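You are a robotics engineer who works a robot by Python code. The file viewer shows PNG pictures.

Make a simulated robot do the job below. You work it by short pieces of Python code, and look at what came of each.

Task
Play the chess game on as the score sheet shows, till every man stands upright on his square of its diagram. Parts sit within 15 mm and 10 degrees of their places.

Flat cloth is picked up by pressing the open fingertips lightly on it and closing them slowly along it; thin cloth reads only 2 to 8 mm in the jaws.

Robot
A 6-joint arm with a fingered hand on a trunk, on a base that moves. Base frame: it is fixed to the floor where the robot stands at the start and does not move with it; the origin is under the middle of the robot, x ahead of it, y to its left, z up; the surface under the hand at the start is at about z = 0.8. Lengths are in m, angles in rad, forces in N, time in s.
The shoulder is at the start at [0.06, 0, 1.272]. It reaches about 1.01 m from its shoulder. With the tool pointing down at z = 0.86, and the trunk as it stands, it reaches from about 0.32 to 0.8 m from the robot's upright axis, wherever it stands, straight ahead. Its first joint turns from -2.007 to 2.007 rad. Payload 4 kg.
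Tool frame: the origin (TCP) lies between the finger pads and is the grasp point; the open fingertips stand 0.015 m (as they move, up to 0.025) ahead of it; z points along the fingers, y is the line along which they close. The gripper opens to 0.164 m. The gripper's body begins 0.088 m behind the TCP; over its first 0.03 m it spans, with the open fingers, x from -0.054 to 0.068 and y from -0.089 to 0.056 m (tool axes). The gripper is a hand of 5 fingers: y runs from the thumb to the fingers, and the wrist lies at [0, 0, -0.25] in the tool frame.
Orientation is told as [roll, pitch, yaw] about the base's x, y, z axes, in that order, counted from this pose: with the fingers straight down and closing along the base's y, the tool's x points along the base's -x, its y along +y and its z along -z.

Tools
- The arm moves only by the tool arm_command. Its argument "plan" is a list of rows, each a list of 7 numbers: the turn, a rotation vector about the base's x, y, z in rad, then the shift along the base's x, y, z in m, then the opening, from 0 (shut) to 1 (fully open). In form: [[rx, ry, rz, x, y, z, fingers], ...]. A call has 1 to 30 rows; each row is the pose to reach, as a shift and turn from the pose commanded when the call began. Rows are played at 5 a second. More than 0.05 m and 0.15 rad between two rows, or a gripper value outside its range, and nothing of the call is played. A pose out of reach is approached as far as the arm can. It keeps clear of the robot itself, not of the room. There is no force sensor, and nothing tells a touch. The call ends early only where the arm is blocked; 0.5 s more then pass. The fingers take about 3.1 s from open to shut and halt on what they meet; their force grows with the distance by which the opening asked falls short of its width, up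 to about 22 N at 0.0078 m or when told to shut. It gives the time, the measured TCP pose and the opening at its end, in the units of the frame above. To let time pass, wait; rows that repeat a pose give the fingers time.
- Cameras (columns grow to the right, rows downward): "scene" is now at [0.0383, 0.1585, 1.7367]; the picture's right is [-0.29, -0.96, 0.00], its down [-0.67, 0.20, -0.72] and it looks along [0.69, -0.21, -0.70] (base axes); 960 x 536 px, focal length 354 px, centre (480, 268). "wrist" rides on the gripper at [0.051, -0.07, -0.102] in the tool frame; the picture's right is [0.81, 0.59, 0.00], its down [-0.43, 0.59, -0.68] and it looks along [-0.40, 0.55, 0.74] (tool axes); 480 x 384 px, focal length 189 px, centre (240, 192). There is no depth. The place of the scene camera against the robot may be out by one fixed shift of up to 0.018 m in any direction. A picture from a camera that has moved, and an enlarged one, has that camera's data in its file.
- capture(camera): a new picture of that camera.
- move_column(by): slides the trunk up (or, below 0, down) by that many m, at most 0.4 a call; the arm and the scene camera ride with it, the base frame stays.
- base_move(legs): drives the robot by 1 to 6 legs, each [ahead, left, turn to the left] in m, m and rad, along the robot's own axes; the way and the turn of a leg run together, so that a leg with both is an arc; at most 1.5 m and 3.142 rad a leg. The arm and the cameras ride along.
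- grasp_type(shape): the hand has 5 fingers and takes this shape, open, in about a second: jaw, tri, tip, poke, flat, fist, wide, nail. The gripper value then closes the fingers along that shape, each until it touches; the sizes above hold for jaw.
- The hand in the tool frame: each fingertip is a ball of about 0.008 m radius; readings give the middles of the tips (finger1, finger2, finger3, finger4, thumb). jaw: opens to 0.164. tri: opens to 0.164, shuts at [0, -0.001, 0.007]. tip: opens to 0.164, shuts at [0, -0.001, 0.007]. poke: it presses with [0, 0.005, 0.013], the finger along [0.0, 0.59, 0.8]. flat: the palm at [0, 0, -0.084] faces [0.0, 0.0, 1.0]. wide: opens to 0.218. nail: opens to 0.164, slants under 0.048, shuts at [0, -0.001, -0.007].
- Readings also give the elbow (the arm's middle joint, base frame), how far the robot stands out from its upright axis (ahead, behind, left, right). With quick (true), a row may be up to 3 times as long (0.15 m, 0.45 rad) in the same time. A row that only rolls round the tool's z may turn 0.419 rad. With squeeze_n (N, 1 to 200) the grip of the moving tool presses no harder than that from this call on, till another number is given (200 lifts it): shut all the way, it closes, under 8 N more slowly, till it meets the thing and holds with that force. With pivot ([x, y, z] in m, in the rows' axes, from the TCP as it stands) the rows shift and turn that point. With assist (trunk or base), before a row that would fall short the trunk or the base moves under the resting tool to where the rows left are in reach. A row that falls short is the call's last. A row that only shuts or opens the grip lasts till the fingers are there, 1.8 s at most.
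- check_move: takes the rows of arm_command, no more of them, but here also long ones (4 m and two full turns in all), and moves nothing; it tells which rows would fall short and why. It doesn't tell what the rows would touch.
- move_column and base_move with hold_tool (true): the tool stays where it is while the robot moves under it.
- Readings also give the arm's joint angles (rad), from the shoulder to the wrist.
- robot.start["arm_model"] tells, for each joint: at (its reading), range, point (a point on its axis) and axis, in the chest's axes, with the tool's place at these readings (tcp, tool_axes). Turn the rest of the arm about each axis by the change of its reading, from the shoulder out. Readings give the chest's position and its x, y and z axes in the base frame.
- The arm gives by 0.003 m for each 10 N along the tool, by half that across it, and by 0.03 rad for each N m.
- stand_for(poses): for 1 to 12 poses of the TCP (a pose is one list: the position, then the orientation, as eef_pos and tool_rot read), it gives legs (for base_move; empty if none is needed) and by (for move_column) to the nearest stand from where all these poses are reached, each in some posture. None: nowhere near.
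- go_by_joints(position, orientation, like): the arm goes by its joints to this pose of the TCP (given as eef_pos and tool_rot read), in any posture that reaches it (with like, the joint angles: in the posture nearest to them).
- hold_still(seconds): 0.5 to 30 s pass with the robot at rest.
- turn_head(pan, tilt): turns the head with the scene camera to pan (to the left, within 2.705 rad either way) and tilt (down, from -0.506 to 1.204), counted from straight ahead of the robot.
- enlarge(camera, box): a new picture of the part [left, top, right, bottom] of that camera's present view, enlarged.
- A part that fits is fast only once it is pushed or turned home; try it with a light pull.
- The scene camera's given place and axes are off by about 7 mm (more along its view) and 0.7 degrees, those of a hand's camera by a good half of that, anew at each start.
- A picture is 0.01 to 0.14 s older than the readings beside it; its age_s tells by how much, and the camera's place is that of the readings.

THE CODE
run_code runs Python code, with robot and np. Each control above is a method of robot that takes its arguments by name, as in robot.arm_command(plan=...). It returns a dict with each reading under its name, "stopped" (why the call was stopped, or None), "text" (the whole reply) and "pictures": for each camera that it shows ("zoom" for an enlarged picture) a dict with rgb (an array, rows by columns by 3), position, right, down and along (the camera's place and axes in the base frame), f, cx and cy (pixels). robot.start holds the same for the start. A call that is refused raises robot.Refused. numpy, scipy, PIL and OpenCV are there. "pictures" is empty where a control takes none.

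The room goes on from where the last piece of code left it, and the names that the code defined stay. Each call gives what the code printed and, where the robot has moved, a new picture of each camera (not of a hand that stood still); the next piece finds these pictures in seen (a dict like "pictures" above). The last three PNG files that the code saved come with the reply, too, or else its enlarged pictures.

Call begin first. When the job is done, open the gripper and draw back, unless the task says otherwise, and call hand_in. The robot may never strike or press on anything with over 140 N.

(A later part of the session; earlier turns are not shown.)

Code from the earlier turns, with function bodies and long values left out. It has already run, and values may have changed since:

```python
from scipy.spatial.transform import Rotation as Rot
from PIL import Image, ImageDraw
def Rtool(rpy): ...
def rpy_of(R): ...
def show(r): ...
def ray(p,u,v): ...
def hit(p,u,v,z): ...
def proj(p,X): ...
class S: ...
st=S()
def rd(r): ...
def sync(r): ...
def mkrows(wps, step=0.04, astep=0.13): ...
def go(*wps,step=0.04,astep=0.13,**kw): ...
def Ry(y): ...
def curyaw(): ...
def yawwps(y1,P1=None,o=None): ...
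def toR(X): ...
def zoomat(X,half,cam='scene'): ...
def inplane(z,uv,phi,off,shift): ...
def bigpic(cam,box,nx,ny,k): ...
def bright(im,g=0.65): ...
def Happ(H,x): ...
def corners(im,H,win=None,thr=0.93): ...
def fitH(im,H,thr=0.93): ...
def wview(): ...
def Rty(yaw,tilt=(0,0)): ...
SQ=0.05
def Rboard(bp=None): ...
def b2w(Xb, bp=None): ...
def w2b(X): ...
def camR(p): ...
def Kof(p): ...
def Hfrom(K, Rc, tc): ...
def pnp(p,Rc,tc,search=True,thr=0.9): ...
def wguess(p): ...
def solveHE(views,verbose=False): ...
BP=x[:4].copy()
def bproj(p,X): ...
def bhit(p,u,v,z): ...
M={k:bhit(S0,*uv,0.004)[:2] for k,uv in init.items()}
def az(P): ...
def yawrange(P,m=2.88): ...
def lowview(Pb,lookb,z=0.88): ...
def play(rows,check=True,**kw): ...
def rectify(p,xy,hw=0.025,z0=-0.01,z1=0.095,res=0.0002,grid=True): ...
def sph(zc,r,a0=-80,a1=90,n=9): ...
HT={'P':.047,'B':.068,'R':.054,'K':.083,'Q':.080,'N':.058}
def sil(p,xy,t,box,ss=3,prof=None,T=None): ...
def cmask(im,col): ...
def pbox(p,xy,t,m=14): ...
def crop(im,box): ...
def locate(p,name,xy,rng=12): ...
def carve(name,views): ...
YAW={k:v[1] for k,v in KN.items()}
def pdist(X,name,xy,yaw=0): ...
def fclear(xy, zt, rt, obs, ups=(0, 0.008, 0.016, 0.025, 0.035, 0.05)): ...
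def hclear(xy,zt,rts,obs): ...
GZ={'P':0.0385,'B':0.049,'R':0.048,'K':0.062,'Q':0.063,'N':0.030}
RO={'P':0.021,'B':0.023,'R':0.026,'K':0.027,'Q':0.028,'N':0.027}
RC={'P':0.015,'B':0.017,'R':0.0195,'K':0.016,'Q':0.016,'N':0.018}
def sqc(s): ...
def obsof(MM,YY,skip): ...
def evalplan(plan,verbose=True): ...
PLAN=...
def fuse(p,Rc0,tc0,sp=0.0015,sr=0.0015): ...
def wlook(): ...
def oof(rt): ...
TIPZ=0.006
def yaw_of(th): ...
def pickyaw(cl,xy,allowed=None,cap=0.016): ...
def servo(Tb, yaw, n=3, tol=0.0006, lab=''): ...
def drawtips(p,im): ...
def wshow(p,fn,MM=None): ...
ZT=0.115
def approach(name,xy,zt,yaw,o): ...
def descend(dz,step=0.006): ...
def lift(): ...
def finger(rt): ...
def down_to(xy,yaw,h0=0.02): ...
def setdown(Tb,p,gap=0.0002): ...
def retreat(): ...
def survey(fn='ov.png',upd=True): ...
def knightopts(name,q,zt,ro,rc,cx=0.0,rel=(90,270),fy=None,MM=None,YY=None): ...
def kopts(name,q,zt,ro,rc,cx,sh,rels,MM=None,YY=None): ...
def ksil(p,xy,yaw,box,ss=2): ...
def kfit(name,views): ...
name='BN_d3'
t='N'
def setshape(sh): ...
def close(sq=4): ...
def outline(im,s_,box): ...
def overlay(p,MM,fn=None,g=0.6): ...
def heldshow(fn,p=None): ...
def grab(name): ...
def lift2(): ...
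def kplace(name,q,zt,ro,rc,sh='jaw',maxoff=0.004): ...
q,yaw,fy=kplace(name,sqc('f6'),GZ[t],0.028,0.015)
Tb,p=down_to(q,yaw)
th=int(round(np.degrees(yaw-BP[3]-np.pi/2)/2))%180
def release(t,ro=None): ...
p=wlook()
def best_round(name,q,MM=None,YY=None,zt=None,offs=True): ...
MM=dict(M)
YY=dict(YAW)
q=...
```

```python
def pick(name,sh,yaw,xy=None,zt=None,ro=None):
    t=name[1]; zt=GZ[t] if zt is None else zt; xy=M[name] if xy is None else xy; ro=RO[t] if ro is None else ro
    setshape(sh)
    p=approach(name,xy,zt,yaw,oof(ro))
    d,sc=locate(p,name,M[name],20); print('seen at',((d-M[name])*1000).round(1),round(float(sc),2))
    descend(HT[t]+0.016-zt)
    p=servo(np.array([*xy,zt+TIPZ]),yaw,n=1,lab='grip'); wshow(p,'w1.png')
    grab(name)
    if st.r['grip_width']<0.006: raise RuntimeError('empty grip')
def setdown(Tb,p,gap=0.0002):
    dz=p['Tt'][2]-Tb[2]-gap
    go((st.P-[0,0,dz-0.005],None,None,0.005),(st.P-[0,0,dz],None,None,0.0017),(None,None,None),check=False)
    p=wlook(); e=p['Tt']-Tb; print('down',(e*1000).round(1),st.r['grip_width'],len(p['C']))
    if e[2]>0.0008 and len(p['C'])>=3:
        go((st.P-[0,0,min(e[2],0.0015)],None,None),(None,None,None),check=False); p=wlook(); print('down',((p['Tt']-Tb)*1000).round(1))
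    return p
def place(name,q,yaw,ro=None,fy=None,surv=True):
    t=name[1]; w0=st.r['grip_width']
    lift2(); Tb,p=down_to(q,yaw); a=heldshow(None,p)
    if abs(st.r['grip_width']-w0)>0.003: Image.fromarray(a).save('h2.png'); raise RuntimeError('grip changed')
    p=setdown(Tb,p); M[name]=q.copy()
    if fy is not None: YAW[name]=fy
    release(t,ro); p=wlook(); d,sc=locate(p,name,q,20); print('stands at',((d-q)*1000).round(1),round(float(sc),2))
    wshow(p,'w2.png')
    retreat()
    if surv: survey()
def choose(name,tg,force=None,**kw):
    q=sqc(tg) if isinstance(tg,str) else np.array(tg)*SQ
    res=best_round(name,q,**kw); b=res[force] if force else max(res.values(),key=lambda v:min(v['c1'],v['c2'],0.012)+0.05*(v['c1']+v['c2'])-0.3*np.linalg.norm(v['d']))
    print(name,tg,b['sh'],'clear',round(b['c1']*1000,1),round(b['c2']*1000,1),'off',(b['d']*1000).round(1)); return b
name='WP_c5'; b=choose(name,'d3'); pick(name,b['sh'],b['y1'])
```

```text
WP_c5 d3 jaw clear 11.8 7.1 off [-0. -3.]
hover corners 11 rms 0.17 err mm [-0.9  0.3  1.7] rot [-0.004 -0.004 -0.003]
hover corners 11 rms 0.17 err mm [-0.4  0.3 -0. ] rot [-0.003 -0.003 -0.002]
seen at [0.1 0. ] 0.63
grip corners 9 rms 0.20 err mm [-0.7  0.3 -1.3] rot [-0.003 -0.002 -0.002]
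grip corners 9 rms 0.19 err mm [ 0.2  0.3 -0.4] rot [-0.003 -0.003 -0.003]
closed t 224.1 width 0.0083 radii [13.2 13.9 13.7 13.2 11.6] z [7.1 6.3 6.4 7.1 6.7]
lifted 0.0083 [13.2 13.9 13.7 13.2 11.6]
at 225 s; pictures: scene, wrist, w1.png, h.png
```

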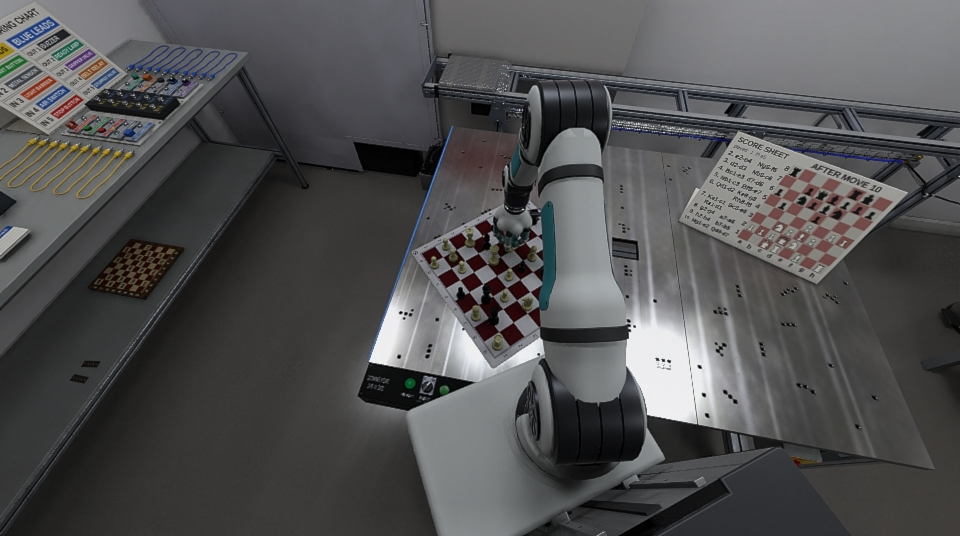

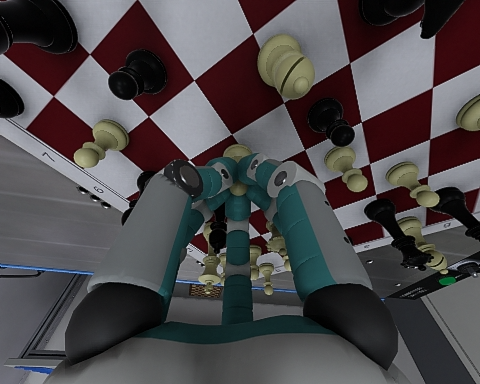

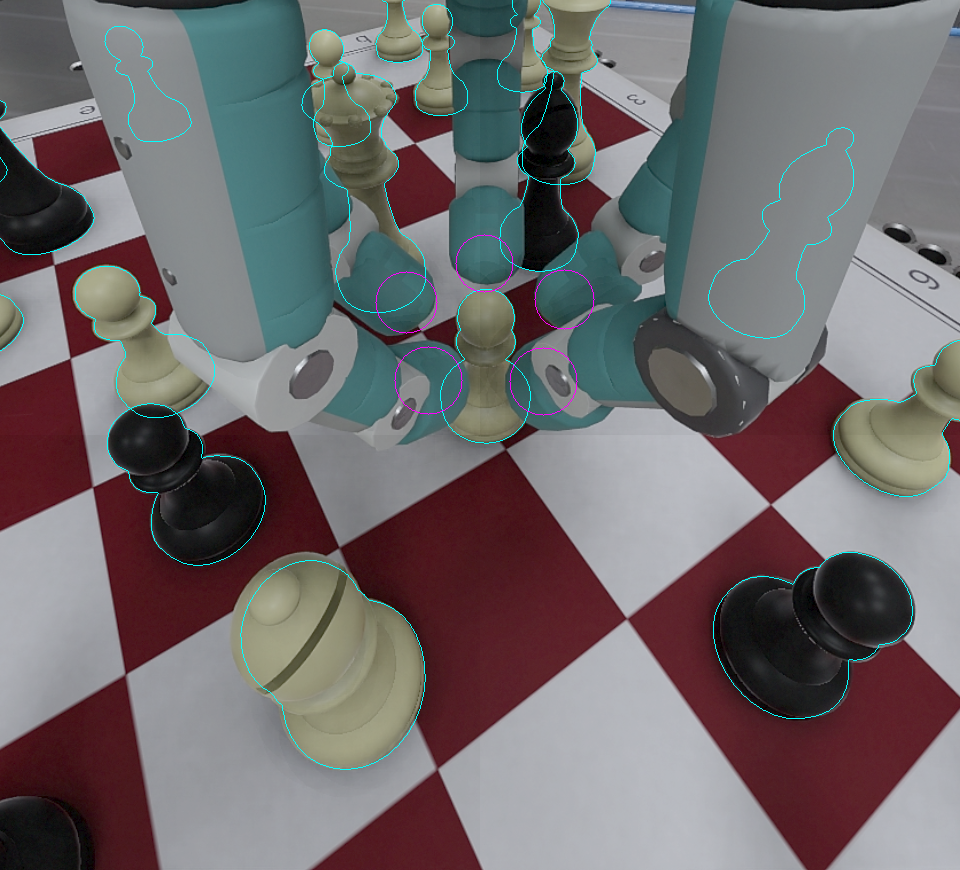

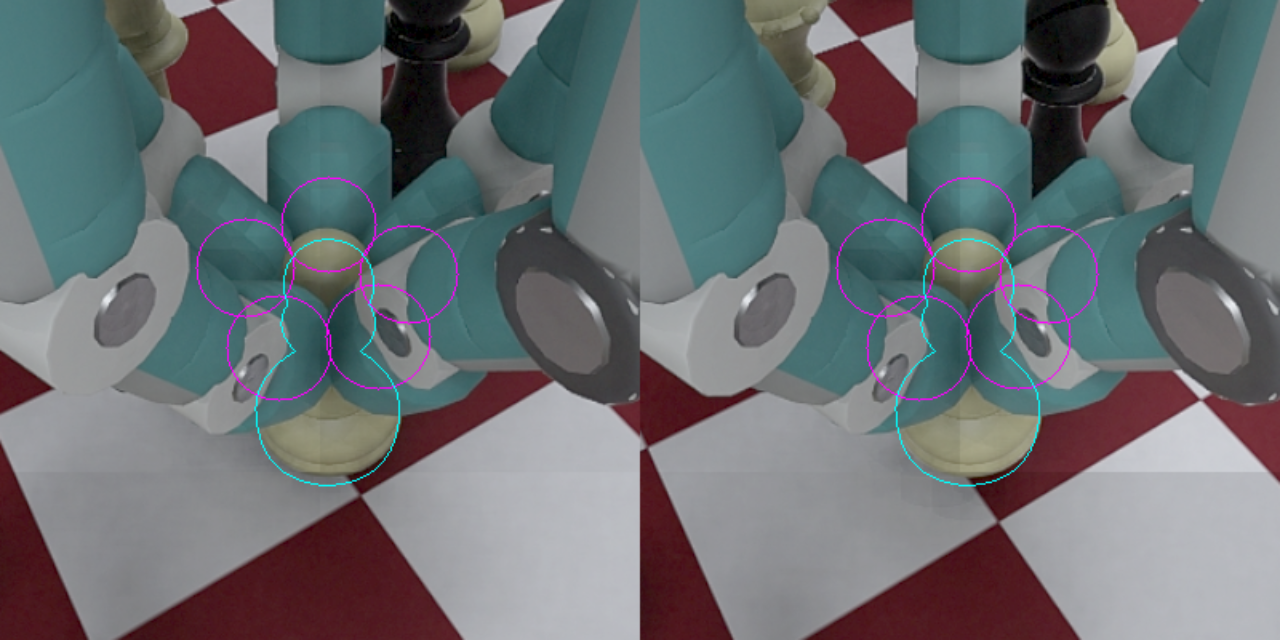

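```python
st.held['off']=st.held['off']+np.array([0,0.0012,0])
place(name,b['q'],b['y2'])
```

```text
over corners 8 rms 0.22 err mm [-1.4  0.5 -0.1] rot [-0.005 -0.003 -0.007]
over corners 8 rms 0.23 err mm [ 0.5  0.3 -0.4] rot [-0.005 -0.003  0.002]
down [0.7 0.2 0.5] 0.0072 7
open 0.0264
stands at [ 0.8 -0.7] 0.58
survey 35 0.27 ['WP_c5 [ 0.6 -0.4] sc 0.97', 'BN_d3 [-0.2 -0.4] sc 0.48']
at 240 s; pictures: scene, wrist, w2.png, ov.png
```

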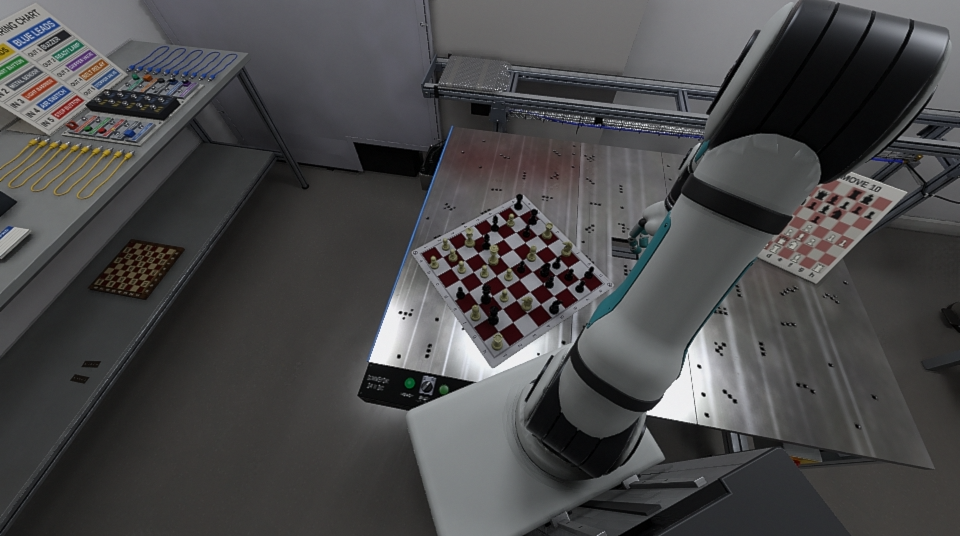

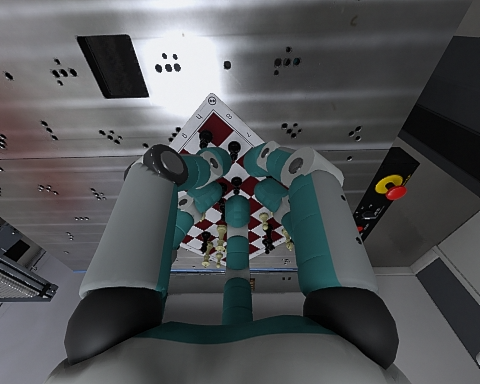

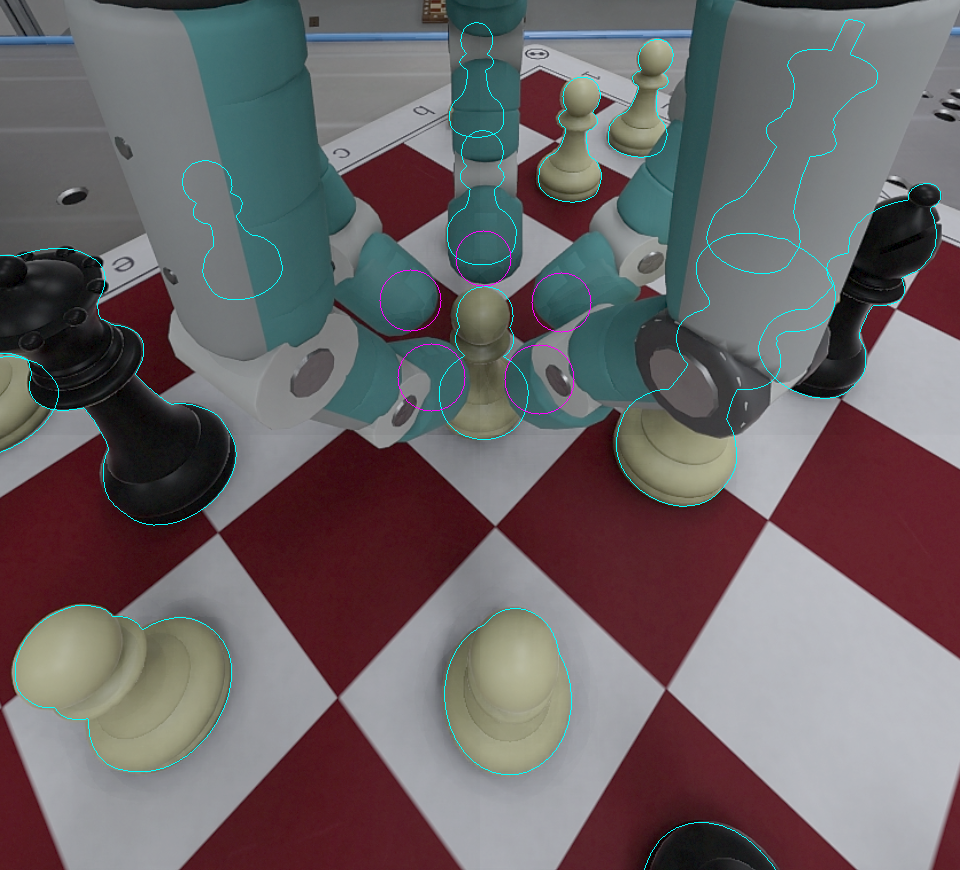

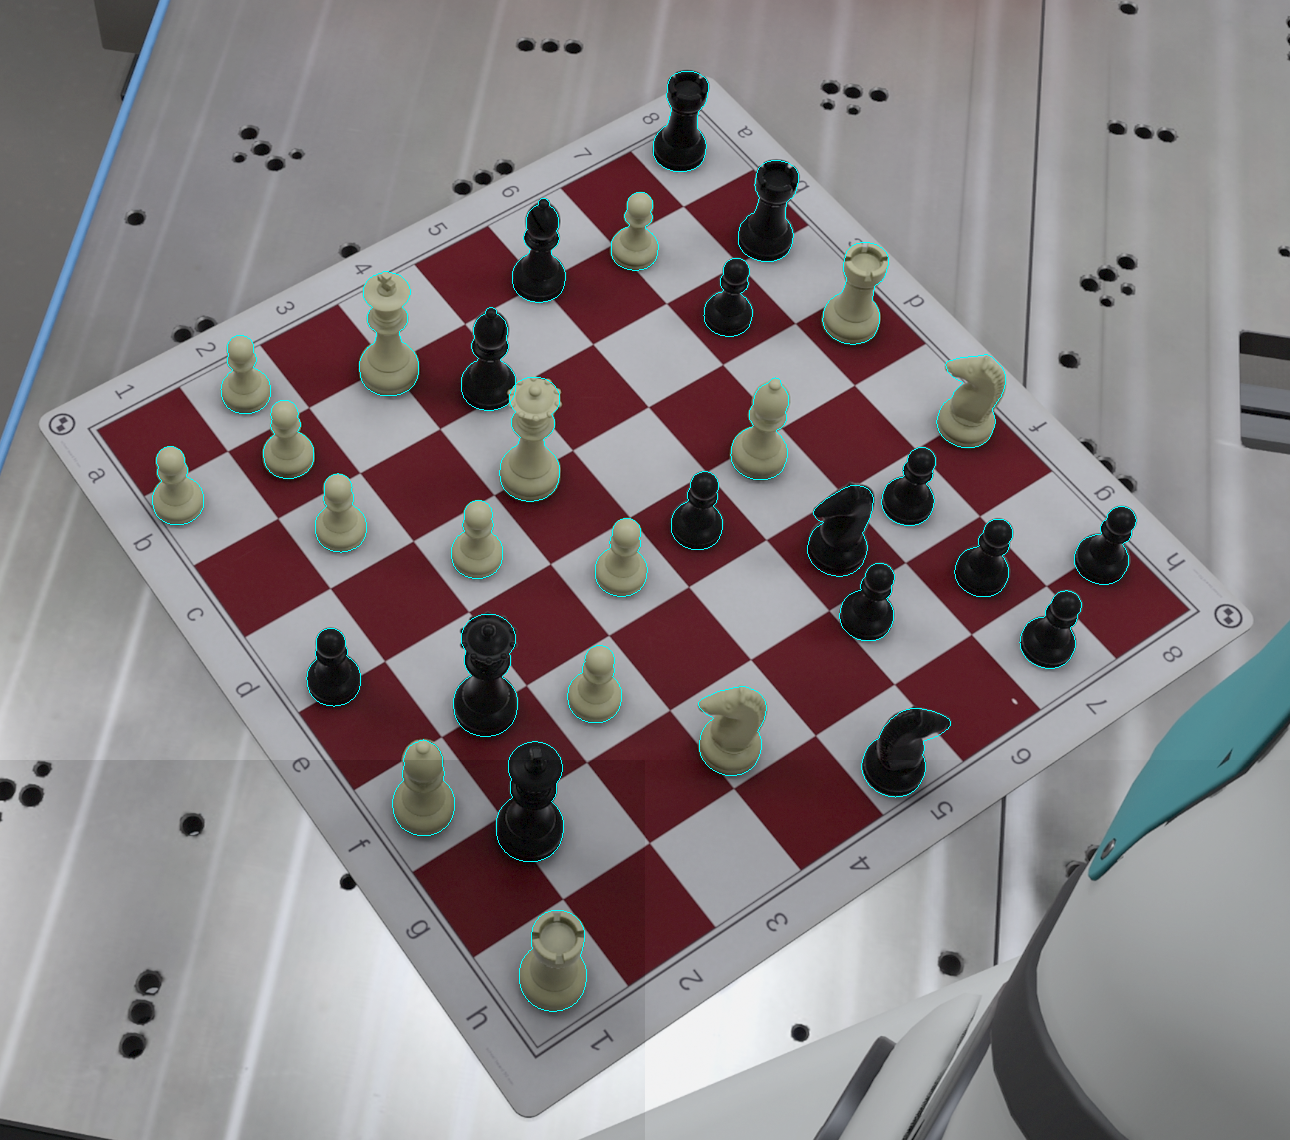

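```python
def kpick(name,k=0,cx=-0.0025):
    y=YAW[name]; xy=M[name]+cx*np.array([np.cos(y),np.sin(y)])
    cl=hclear(xy,GZ['N'],(RO['N'],0.012),obsof(M,YAW,name))['jaw']
    th=np.degrees(y)+180+72*k; lo,hi=yawrange(b2w([*xy,0])); yaw=(yaw_of(th)-lo)%(2*np.pi)+lo
    c_=cl[int(round(th/2))%180]; print('yaw',yaw,lo,hi,'clear',c_); assert yaw<hi and c_>0.003
    pick(name,'jaw',yaw,xy=xy)
name='BN_h5'; kpick(name)
```

```text
yaw -3.370146034626072 -5.075135137178878 0.6848648628211214 clear 0.019533622506825138
would fall short: row 25, 26, 27 (row 25: joint 6 at its end (1 is at the shoulder); short by 0.001 m and 2.304 rad; another posture of the arm reaches the last pose; with assist the robot looks for a place from which the rows are in reach)
fingertips at the last pose, as now bent (base frame): [[0.633, -0.016, 0.962], [0.62, -0.036, 0.962], [0.596, -0.031, 0.962], [0.594, -0.007, 0.962], [0.617, 0.003, 0.962]]
Traceback (most recent call last):
  File "code42", line 5, in pick
    p=approach(name,xy,zt,yaw,oof(ro))
  File "code29", line 62, in approach
    go(*yawwps(yaw,top,o))
    ~~^^^^^^^^^^^^^^^^^^^^
  File "code11", line 32, in go
    def go(*wps,step=0.04,astep=0.13,**kw): return play(mkrows(wps,step,astep),**kw)
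                                                   ~~~~^^^^^^^^^^^^^^^^^^^^^^^^^^^^^
  File "code25", line 9, in play
    if 'every row is in reach' not in t: print(t); raise RuntimeError('not in reach')
                                                   ^^^^^^^^^^^^^^^^^^^^^^^^^^^^^^^^^^
RuntimeError: not in reach
at 240 s; pictures: scene, wrist
```

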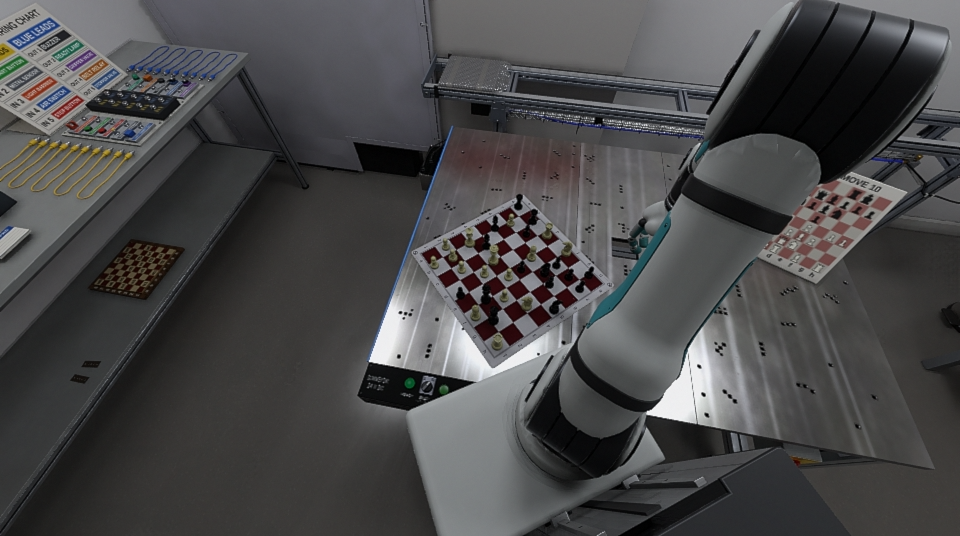

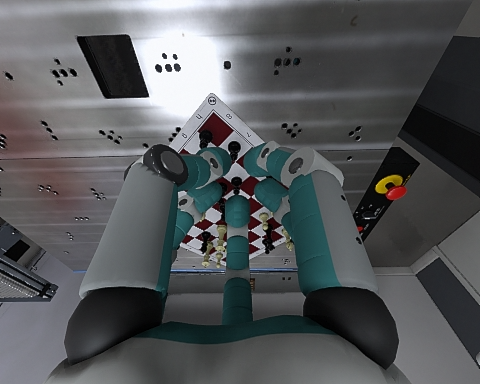

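```python
_play=play
def play(rows,check=True,**kw):
    r=None
    while rows:
        n=1
        while n<min(30,len(rows)) and np.linalg.norm(Rot.from_matrix(rows[n][1]@st.R.T).as_rotvec())<2.6: n+=1
        r=_play(rows[:n],check=check,**kw); rows=rows[n:]
    return r
kpick(name)
```

```text
yaw -3.370146034626072 -5.075135137178878 0.6848648628211214 clear 0.019533622506825138
hover corners 5 rms 0.21 err mm [-2.5 -0.4  0.1] rot [ 0.002 -0.001 -0.007]
hover corners 5 rms 0.17 err mm [-0.  -0.5 -0.1] rot [ 0.003 -0.003  0.001]
seen at [-0.1  0. ] 0.69
grip corners 5 rms 0.13 err mm [1.  1.1 0.9] rot [ 0.003 -0.002  0.002]
grip corners 5 rms 0.11 err mm [-0.2 -0.4 -0.6] rot [0.003 0.    0.001]
closed t 253.3 width 0.017 radii [11.4 16.5 16.1 13.5 16.7] z [7.3 6.1 6.4 6.5 6.7]
lifted 0.0172 [11.4 16.5 17.7 13.5 16.7]
at 254 s; pictures: scene, wrist, w1.png, h.png
```

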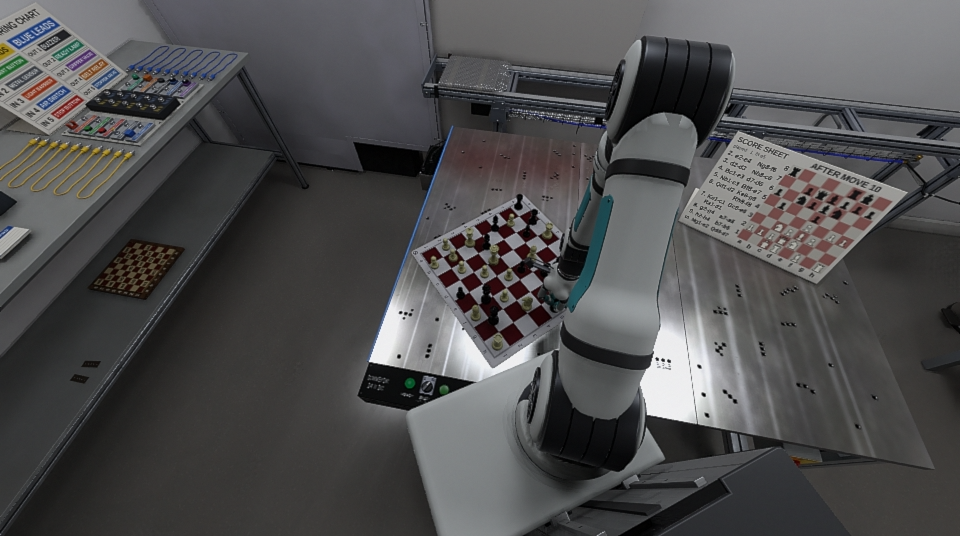

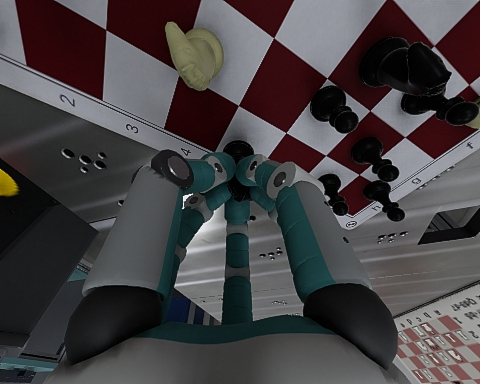

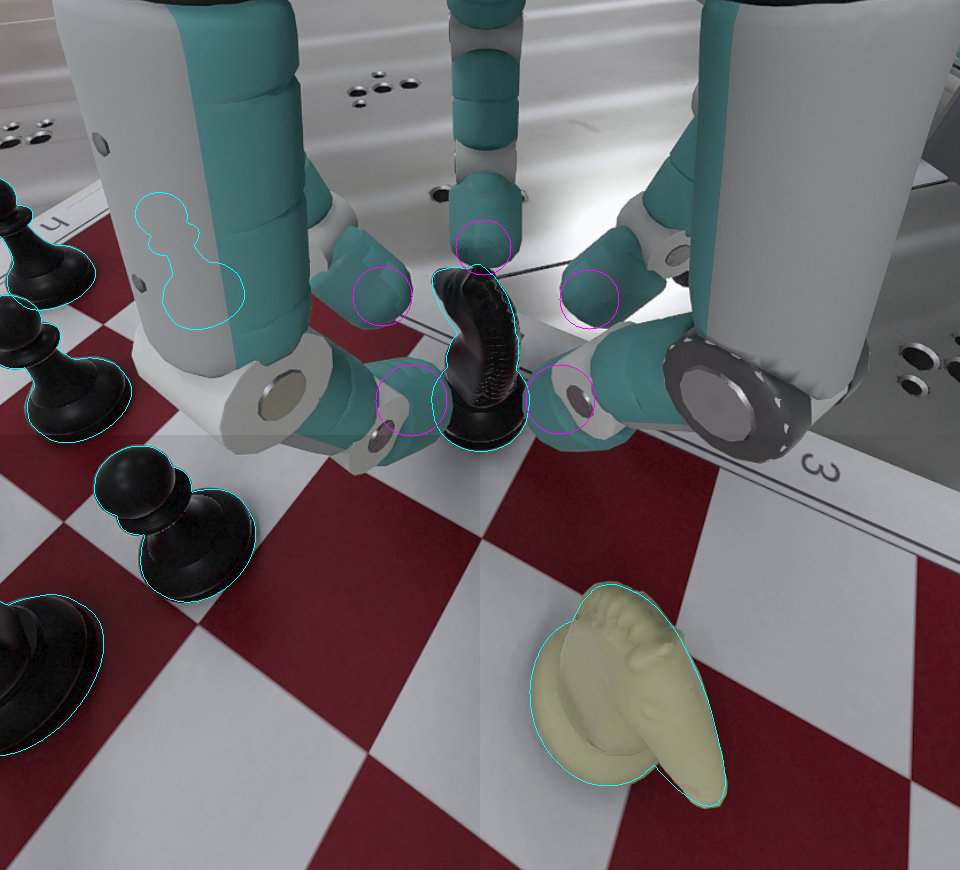

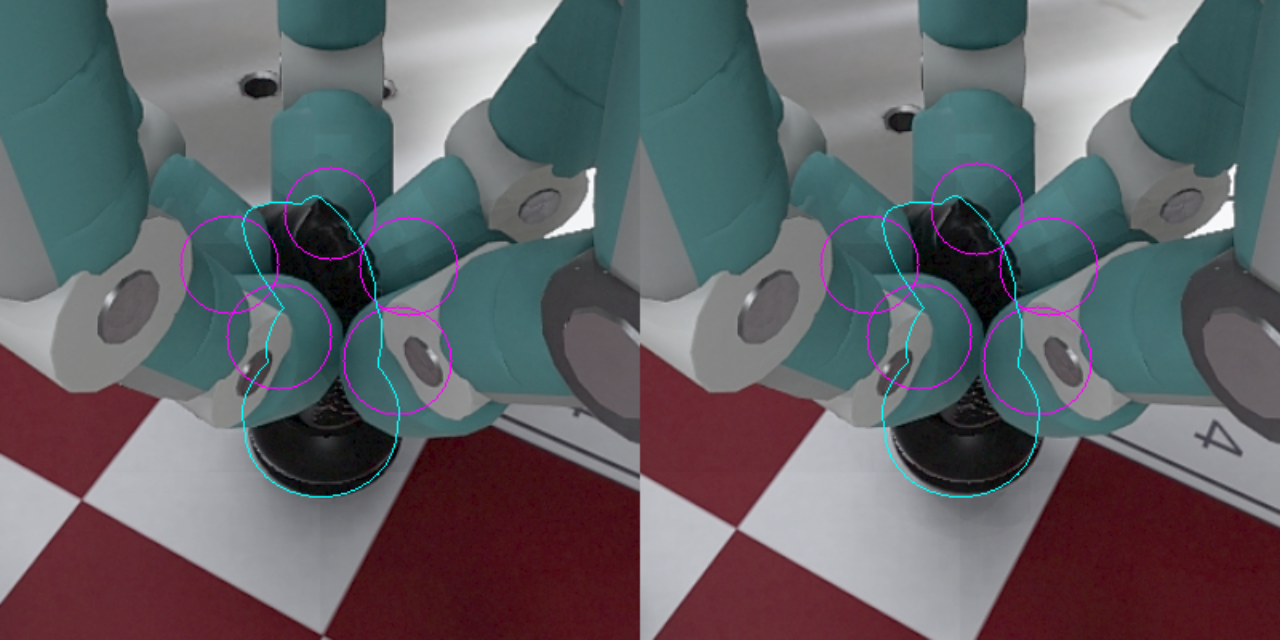

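```python
def kplace(name,q,zt,ro,rc,sh='jaw',maxoff=0.004,span=36,want=0.005):
    h=st.held; ob=obsof(M,YAW,name); fy0=90 if name[0]=='W' else 270; out=[]
    lo,hi=yawrange(b2w([*q,0]))
    for dy in range(-span,span+1,4):
        y=(h['yaw']+np.radians(fy0+dy)-YAW[name]-lo)%(2*np.pi)+lo
        if y>hi: continue
        th=int(round(np.degrees(y-BP[3]-np.pi/2)/2))%180
        o=(Rboard().T@Ry(y)@h['off'])[:2]
        for d in [(0,0)]+[(r_*np.cos(a),r_*np.sin(a)) for r_ in (maxoff/2,maxoff) for a in np.arange(0,6.28,0.785)]:
            c_=hclear(q+d-o,zt,(ro,rc),ob)[sh]; c_=min(c_[(th+k)%180] for k in (-1,0,1))
            out.append((min(c_,want)-0.15*np.linalg.norm(d)-0.00005*abs(dy),c_,dy,np.array(d),y))
    b=max(out,key=lambda v:v[0]); print('knight place: clear %.1f'%(b[1]*1000),'dyaw',b[2],'off',(b[3]*1000).round(1))
    assert b[1]>0.0028
    return q+b[3],b[4],np.radians(fy0+b[2])
q,yaw,fy=kplace(name,sqc('c6'),GZ['N'],0.0235,0.012)
place(name,q,yaw,ro=0.0235,fy=fy)
```

```text
knight place: clear 5.2 dyaw 20 off [0 0]
over corners 14 rms 0.19 err mm [-1.3 -0.3 -0.5] rot [ 0.001 -0.006 -0.002]
over corners 12 rms 0.17 err mm [-0.6  1.3  0.5] rot [-0.003  0.004 -0.001]
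over corners 13 rms 0.18 err mm [ 0.7 -0.7 -0.6] rot [-0.003  0.004 -0.002]
down [ 0.5  0.6 -0.1] 0.0171 12
open 0.0303
stands at [0.1 0.8] 0.31
survey 34 0.29 ['BN_d3 [-0.1 -0.5] sc 0.48']
at 275 s; pictures: scene, wrist, w2.png, ov.png
```

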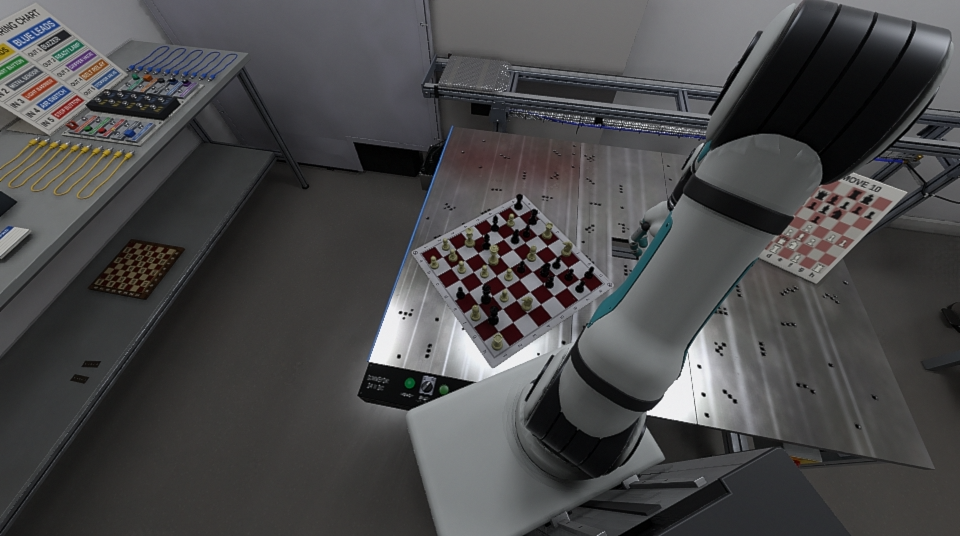

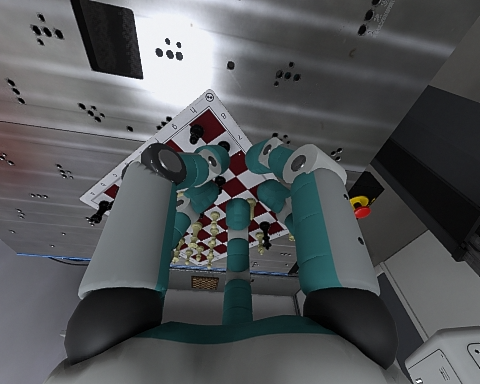

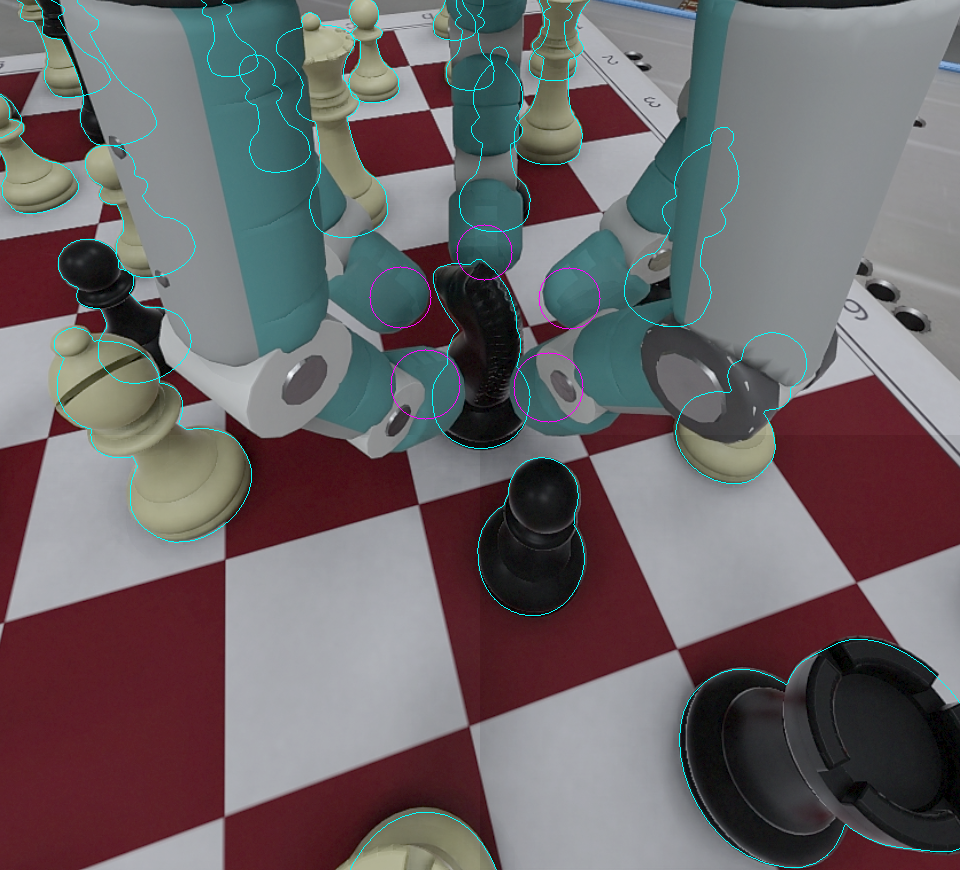

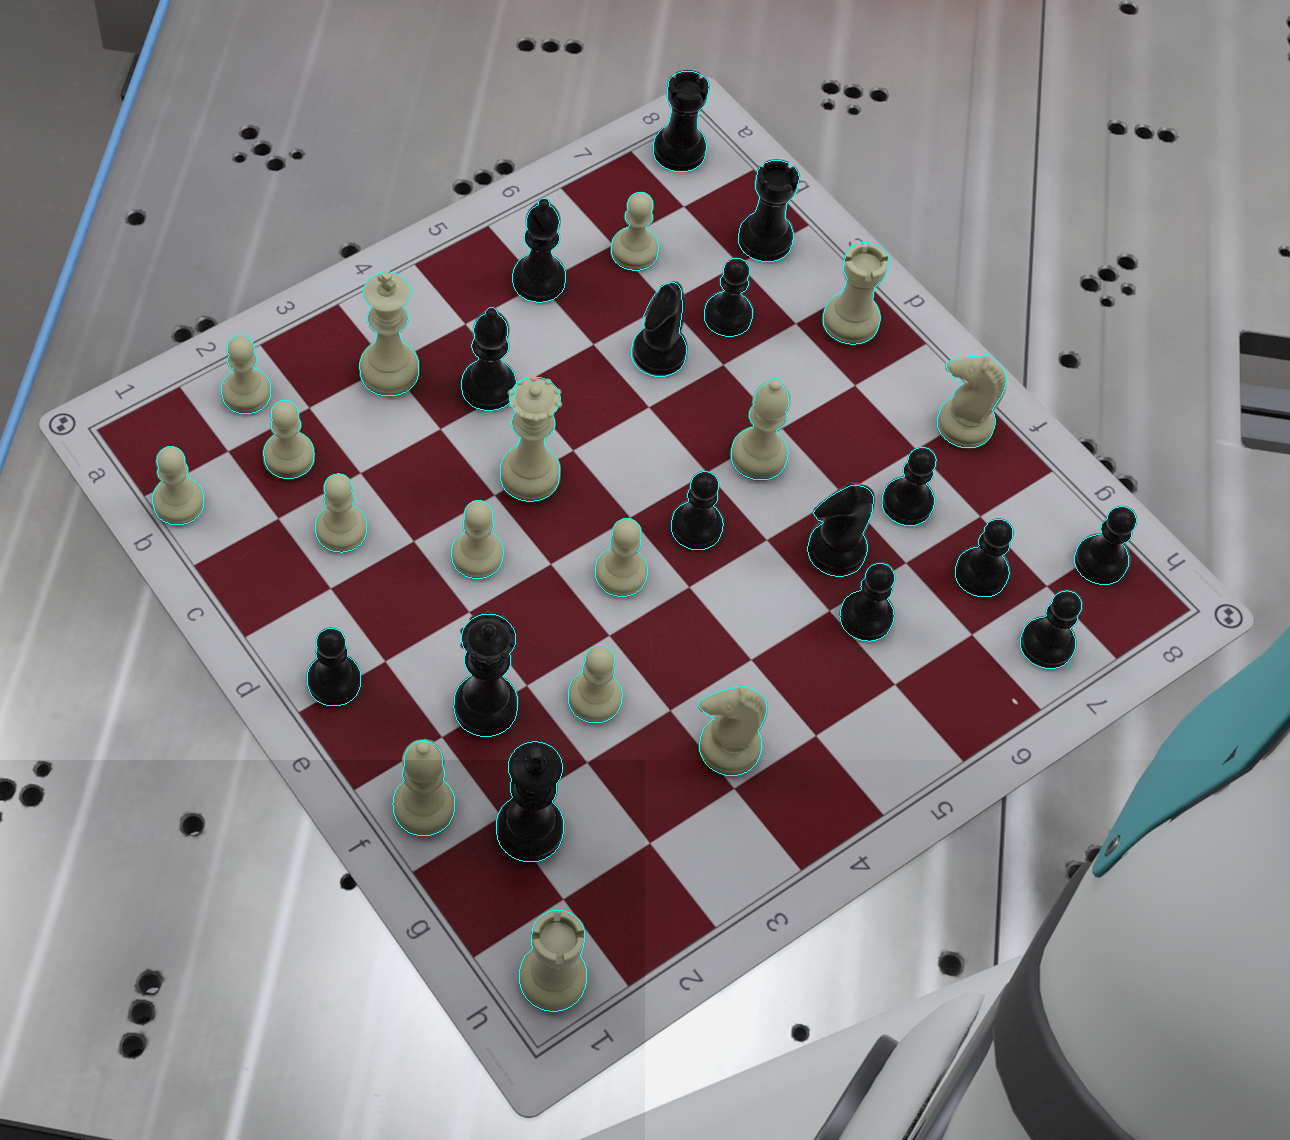

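```python
name='WB_e6'; b=choose(name,'e3'); pick(name,b['sh'],b['y1'])
```

```text
WB_e6 e3 tri clear 15.8 9.7 off [0. 0.]
hover corners 15 rms 0.29 err mm [-1.6 -0.6  0.4] rot [-0.009 -0.001 -0.001]
hover corners 13 rms 0.19 err mm [0.5 0.8 0.2] rot [ 0.004  0.004 -0.002]
hover corners 14 rms 0.18 err mm [-0.3 -0.3  0.2] rot [ 0.002  0.004 -0.001]
seen at [-0.  -0.3] 0.75
grip corners 11 rms 0.20 err mm [-0.3  0.2 -0.5] rot [ 0.002  0.003 -0.001]
closed t 285.3 width 0.0132 radii [110.3  15.5  15.  105.3  15.2] z [-4.3  7.   6.2 -0.7  6.9]
lifted 0.0135 [109.2  15.5  15.  103.6  15.2]
at 286 s; pictures: scene, wrist, w1.png, h.png
```

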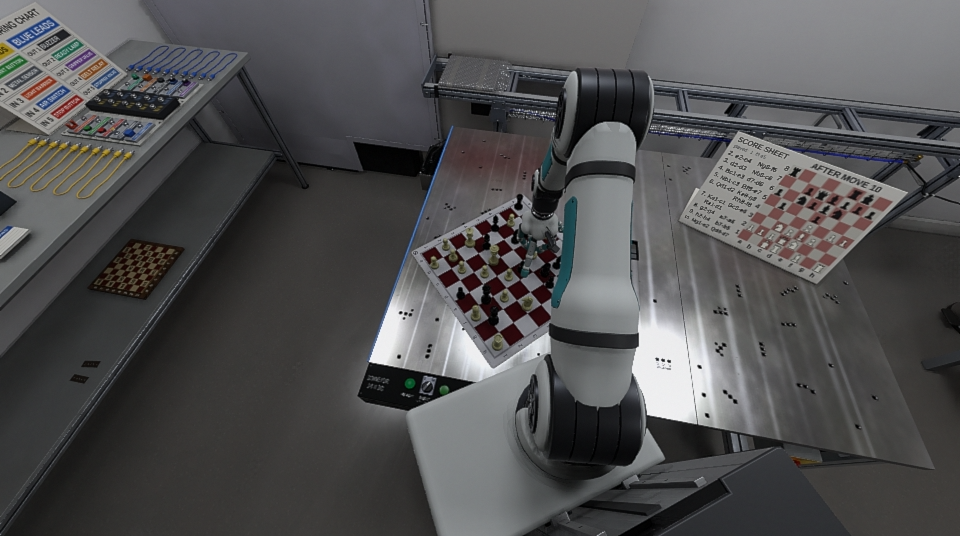

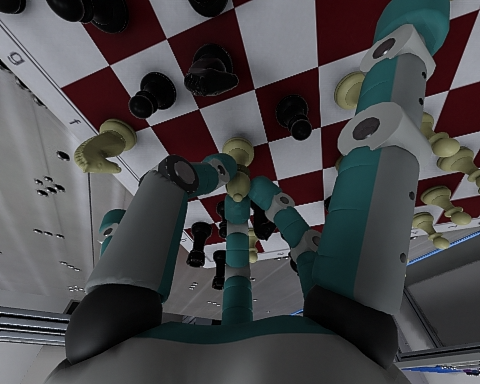

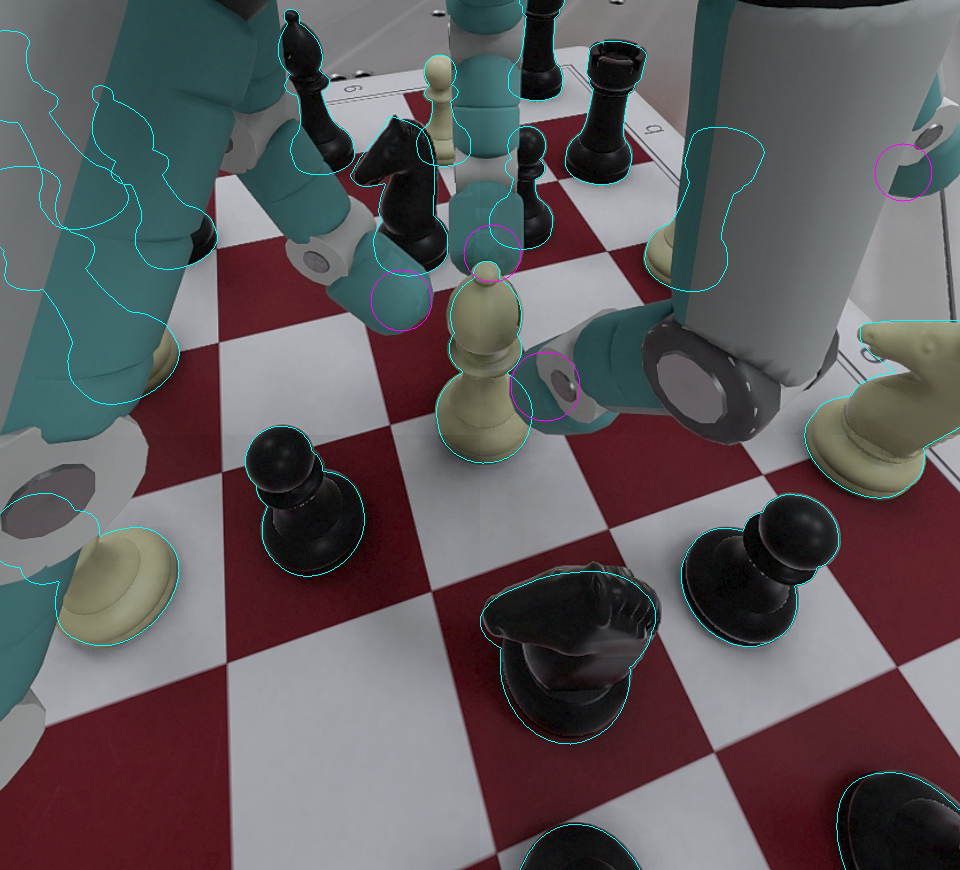

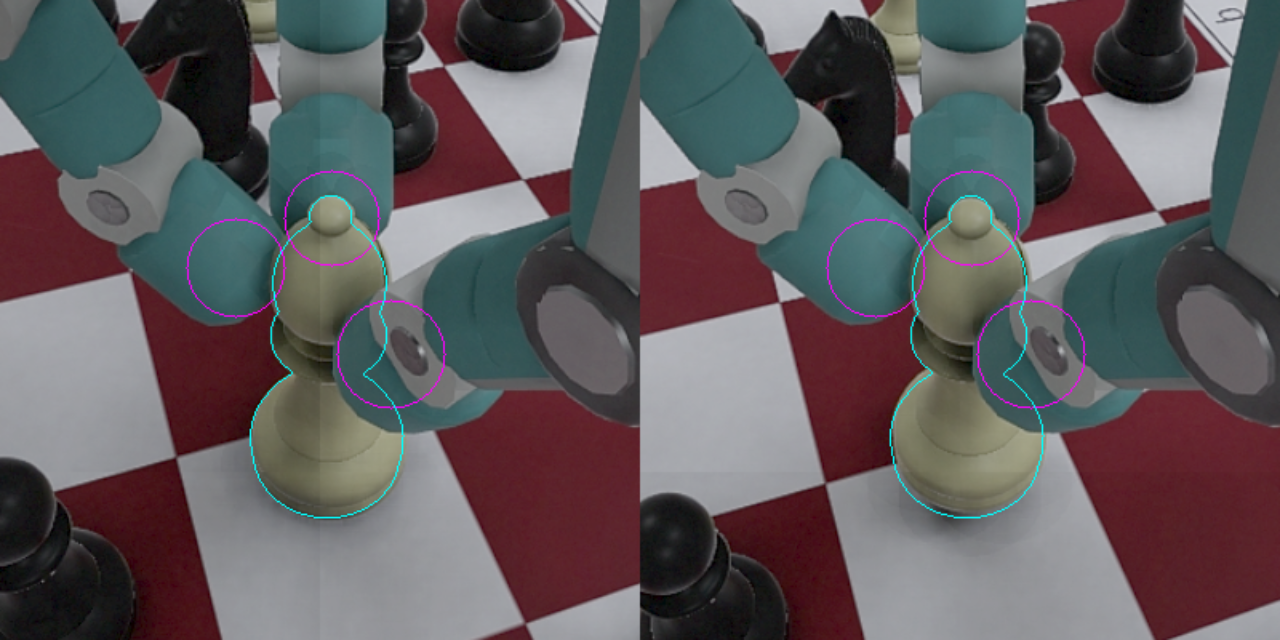

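```python
def down_to(xy,yaw,h0=0.02):
    h=st.held; Rb_=Rboard().T@Ry(yaw)
    Tb=np.array([*xy,0])-Rb_@h['off']
    go(*yawwps(yaw,b2w(Tb+[0,0,ZT])),step=0.03,astep=0.11)
    go((b2w(Tb+[0,0,0.07]),None,None,0.02),(None,None,None))
    rr=np.linalg.norm(np.array(st.r['fingertips'])[:,:2],axis=1); print('radii',(rr*1000).round(1))
    if st.r['shape']=='tri' and min(rr[0],rr[3])<0.097: raise RuntimeError('spare fingers sagged')
    go((b2w(Tb+[0,0,h0]),None,None,0.012),(None,None,None))
    p=servo(Tb+[0,0,h0],yaw,lab='over',n=2,tol=0.0008)
    return Tb,p
place(name,b['q'],b['y2'])
for nm in ['BP_g6','BP_h8','BP_d1']: choose(nm,'d6')
```

```text
radii [109.2  15.5  15.2 102.4  15.2]
over corners 17 rms 0.30 err mm [-1.6  1.3 -0.6] rot [-0.002  0.001 -0.004]
over corners 17 rms 0.32 err mm [ 0.2 -0.3  0.6] rot [-0.002  0.001 -0.003]
down [-0.9  0.8  0.4] 0.0125 14
open 0.0302
stands at [-1.5  1.1] 0.45
survey 34 0.28 ['WB_e6 [-1.7  1.6] sc 0.80', 'BN_d3 [-0.2 -0.5] sc 0.48']
BP_g6 d6 tri clear 17.9 6.4 off [0. 0.]
BP_h8 d6 jaw clear 16.3 8.5 off [0. 0.]
BP_d1 d6 jaw clear 21.0 8.5 off [0. 0.]
at 302 s; pictures: scene, wrist, w2.png, ov.png
```

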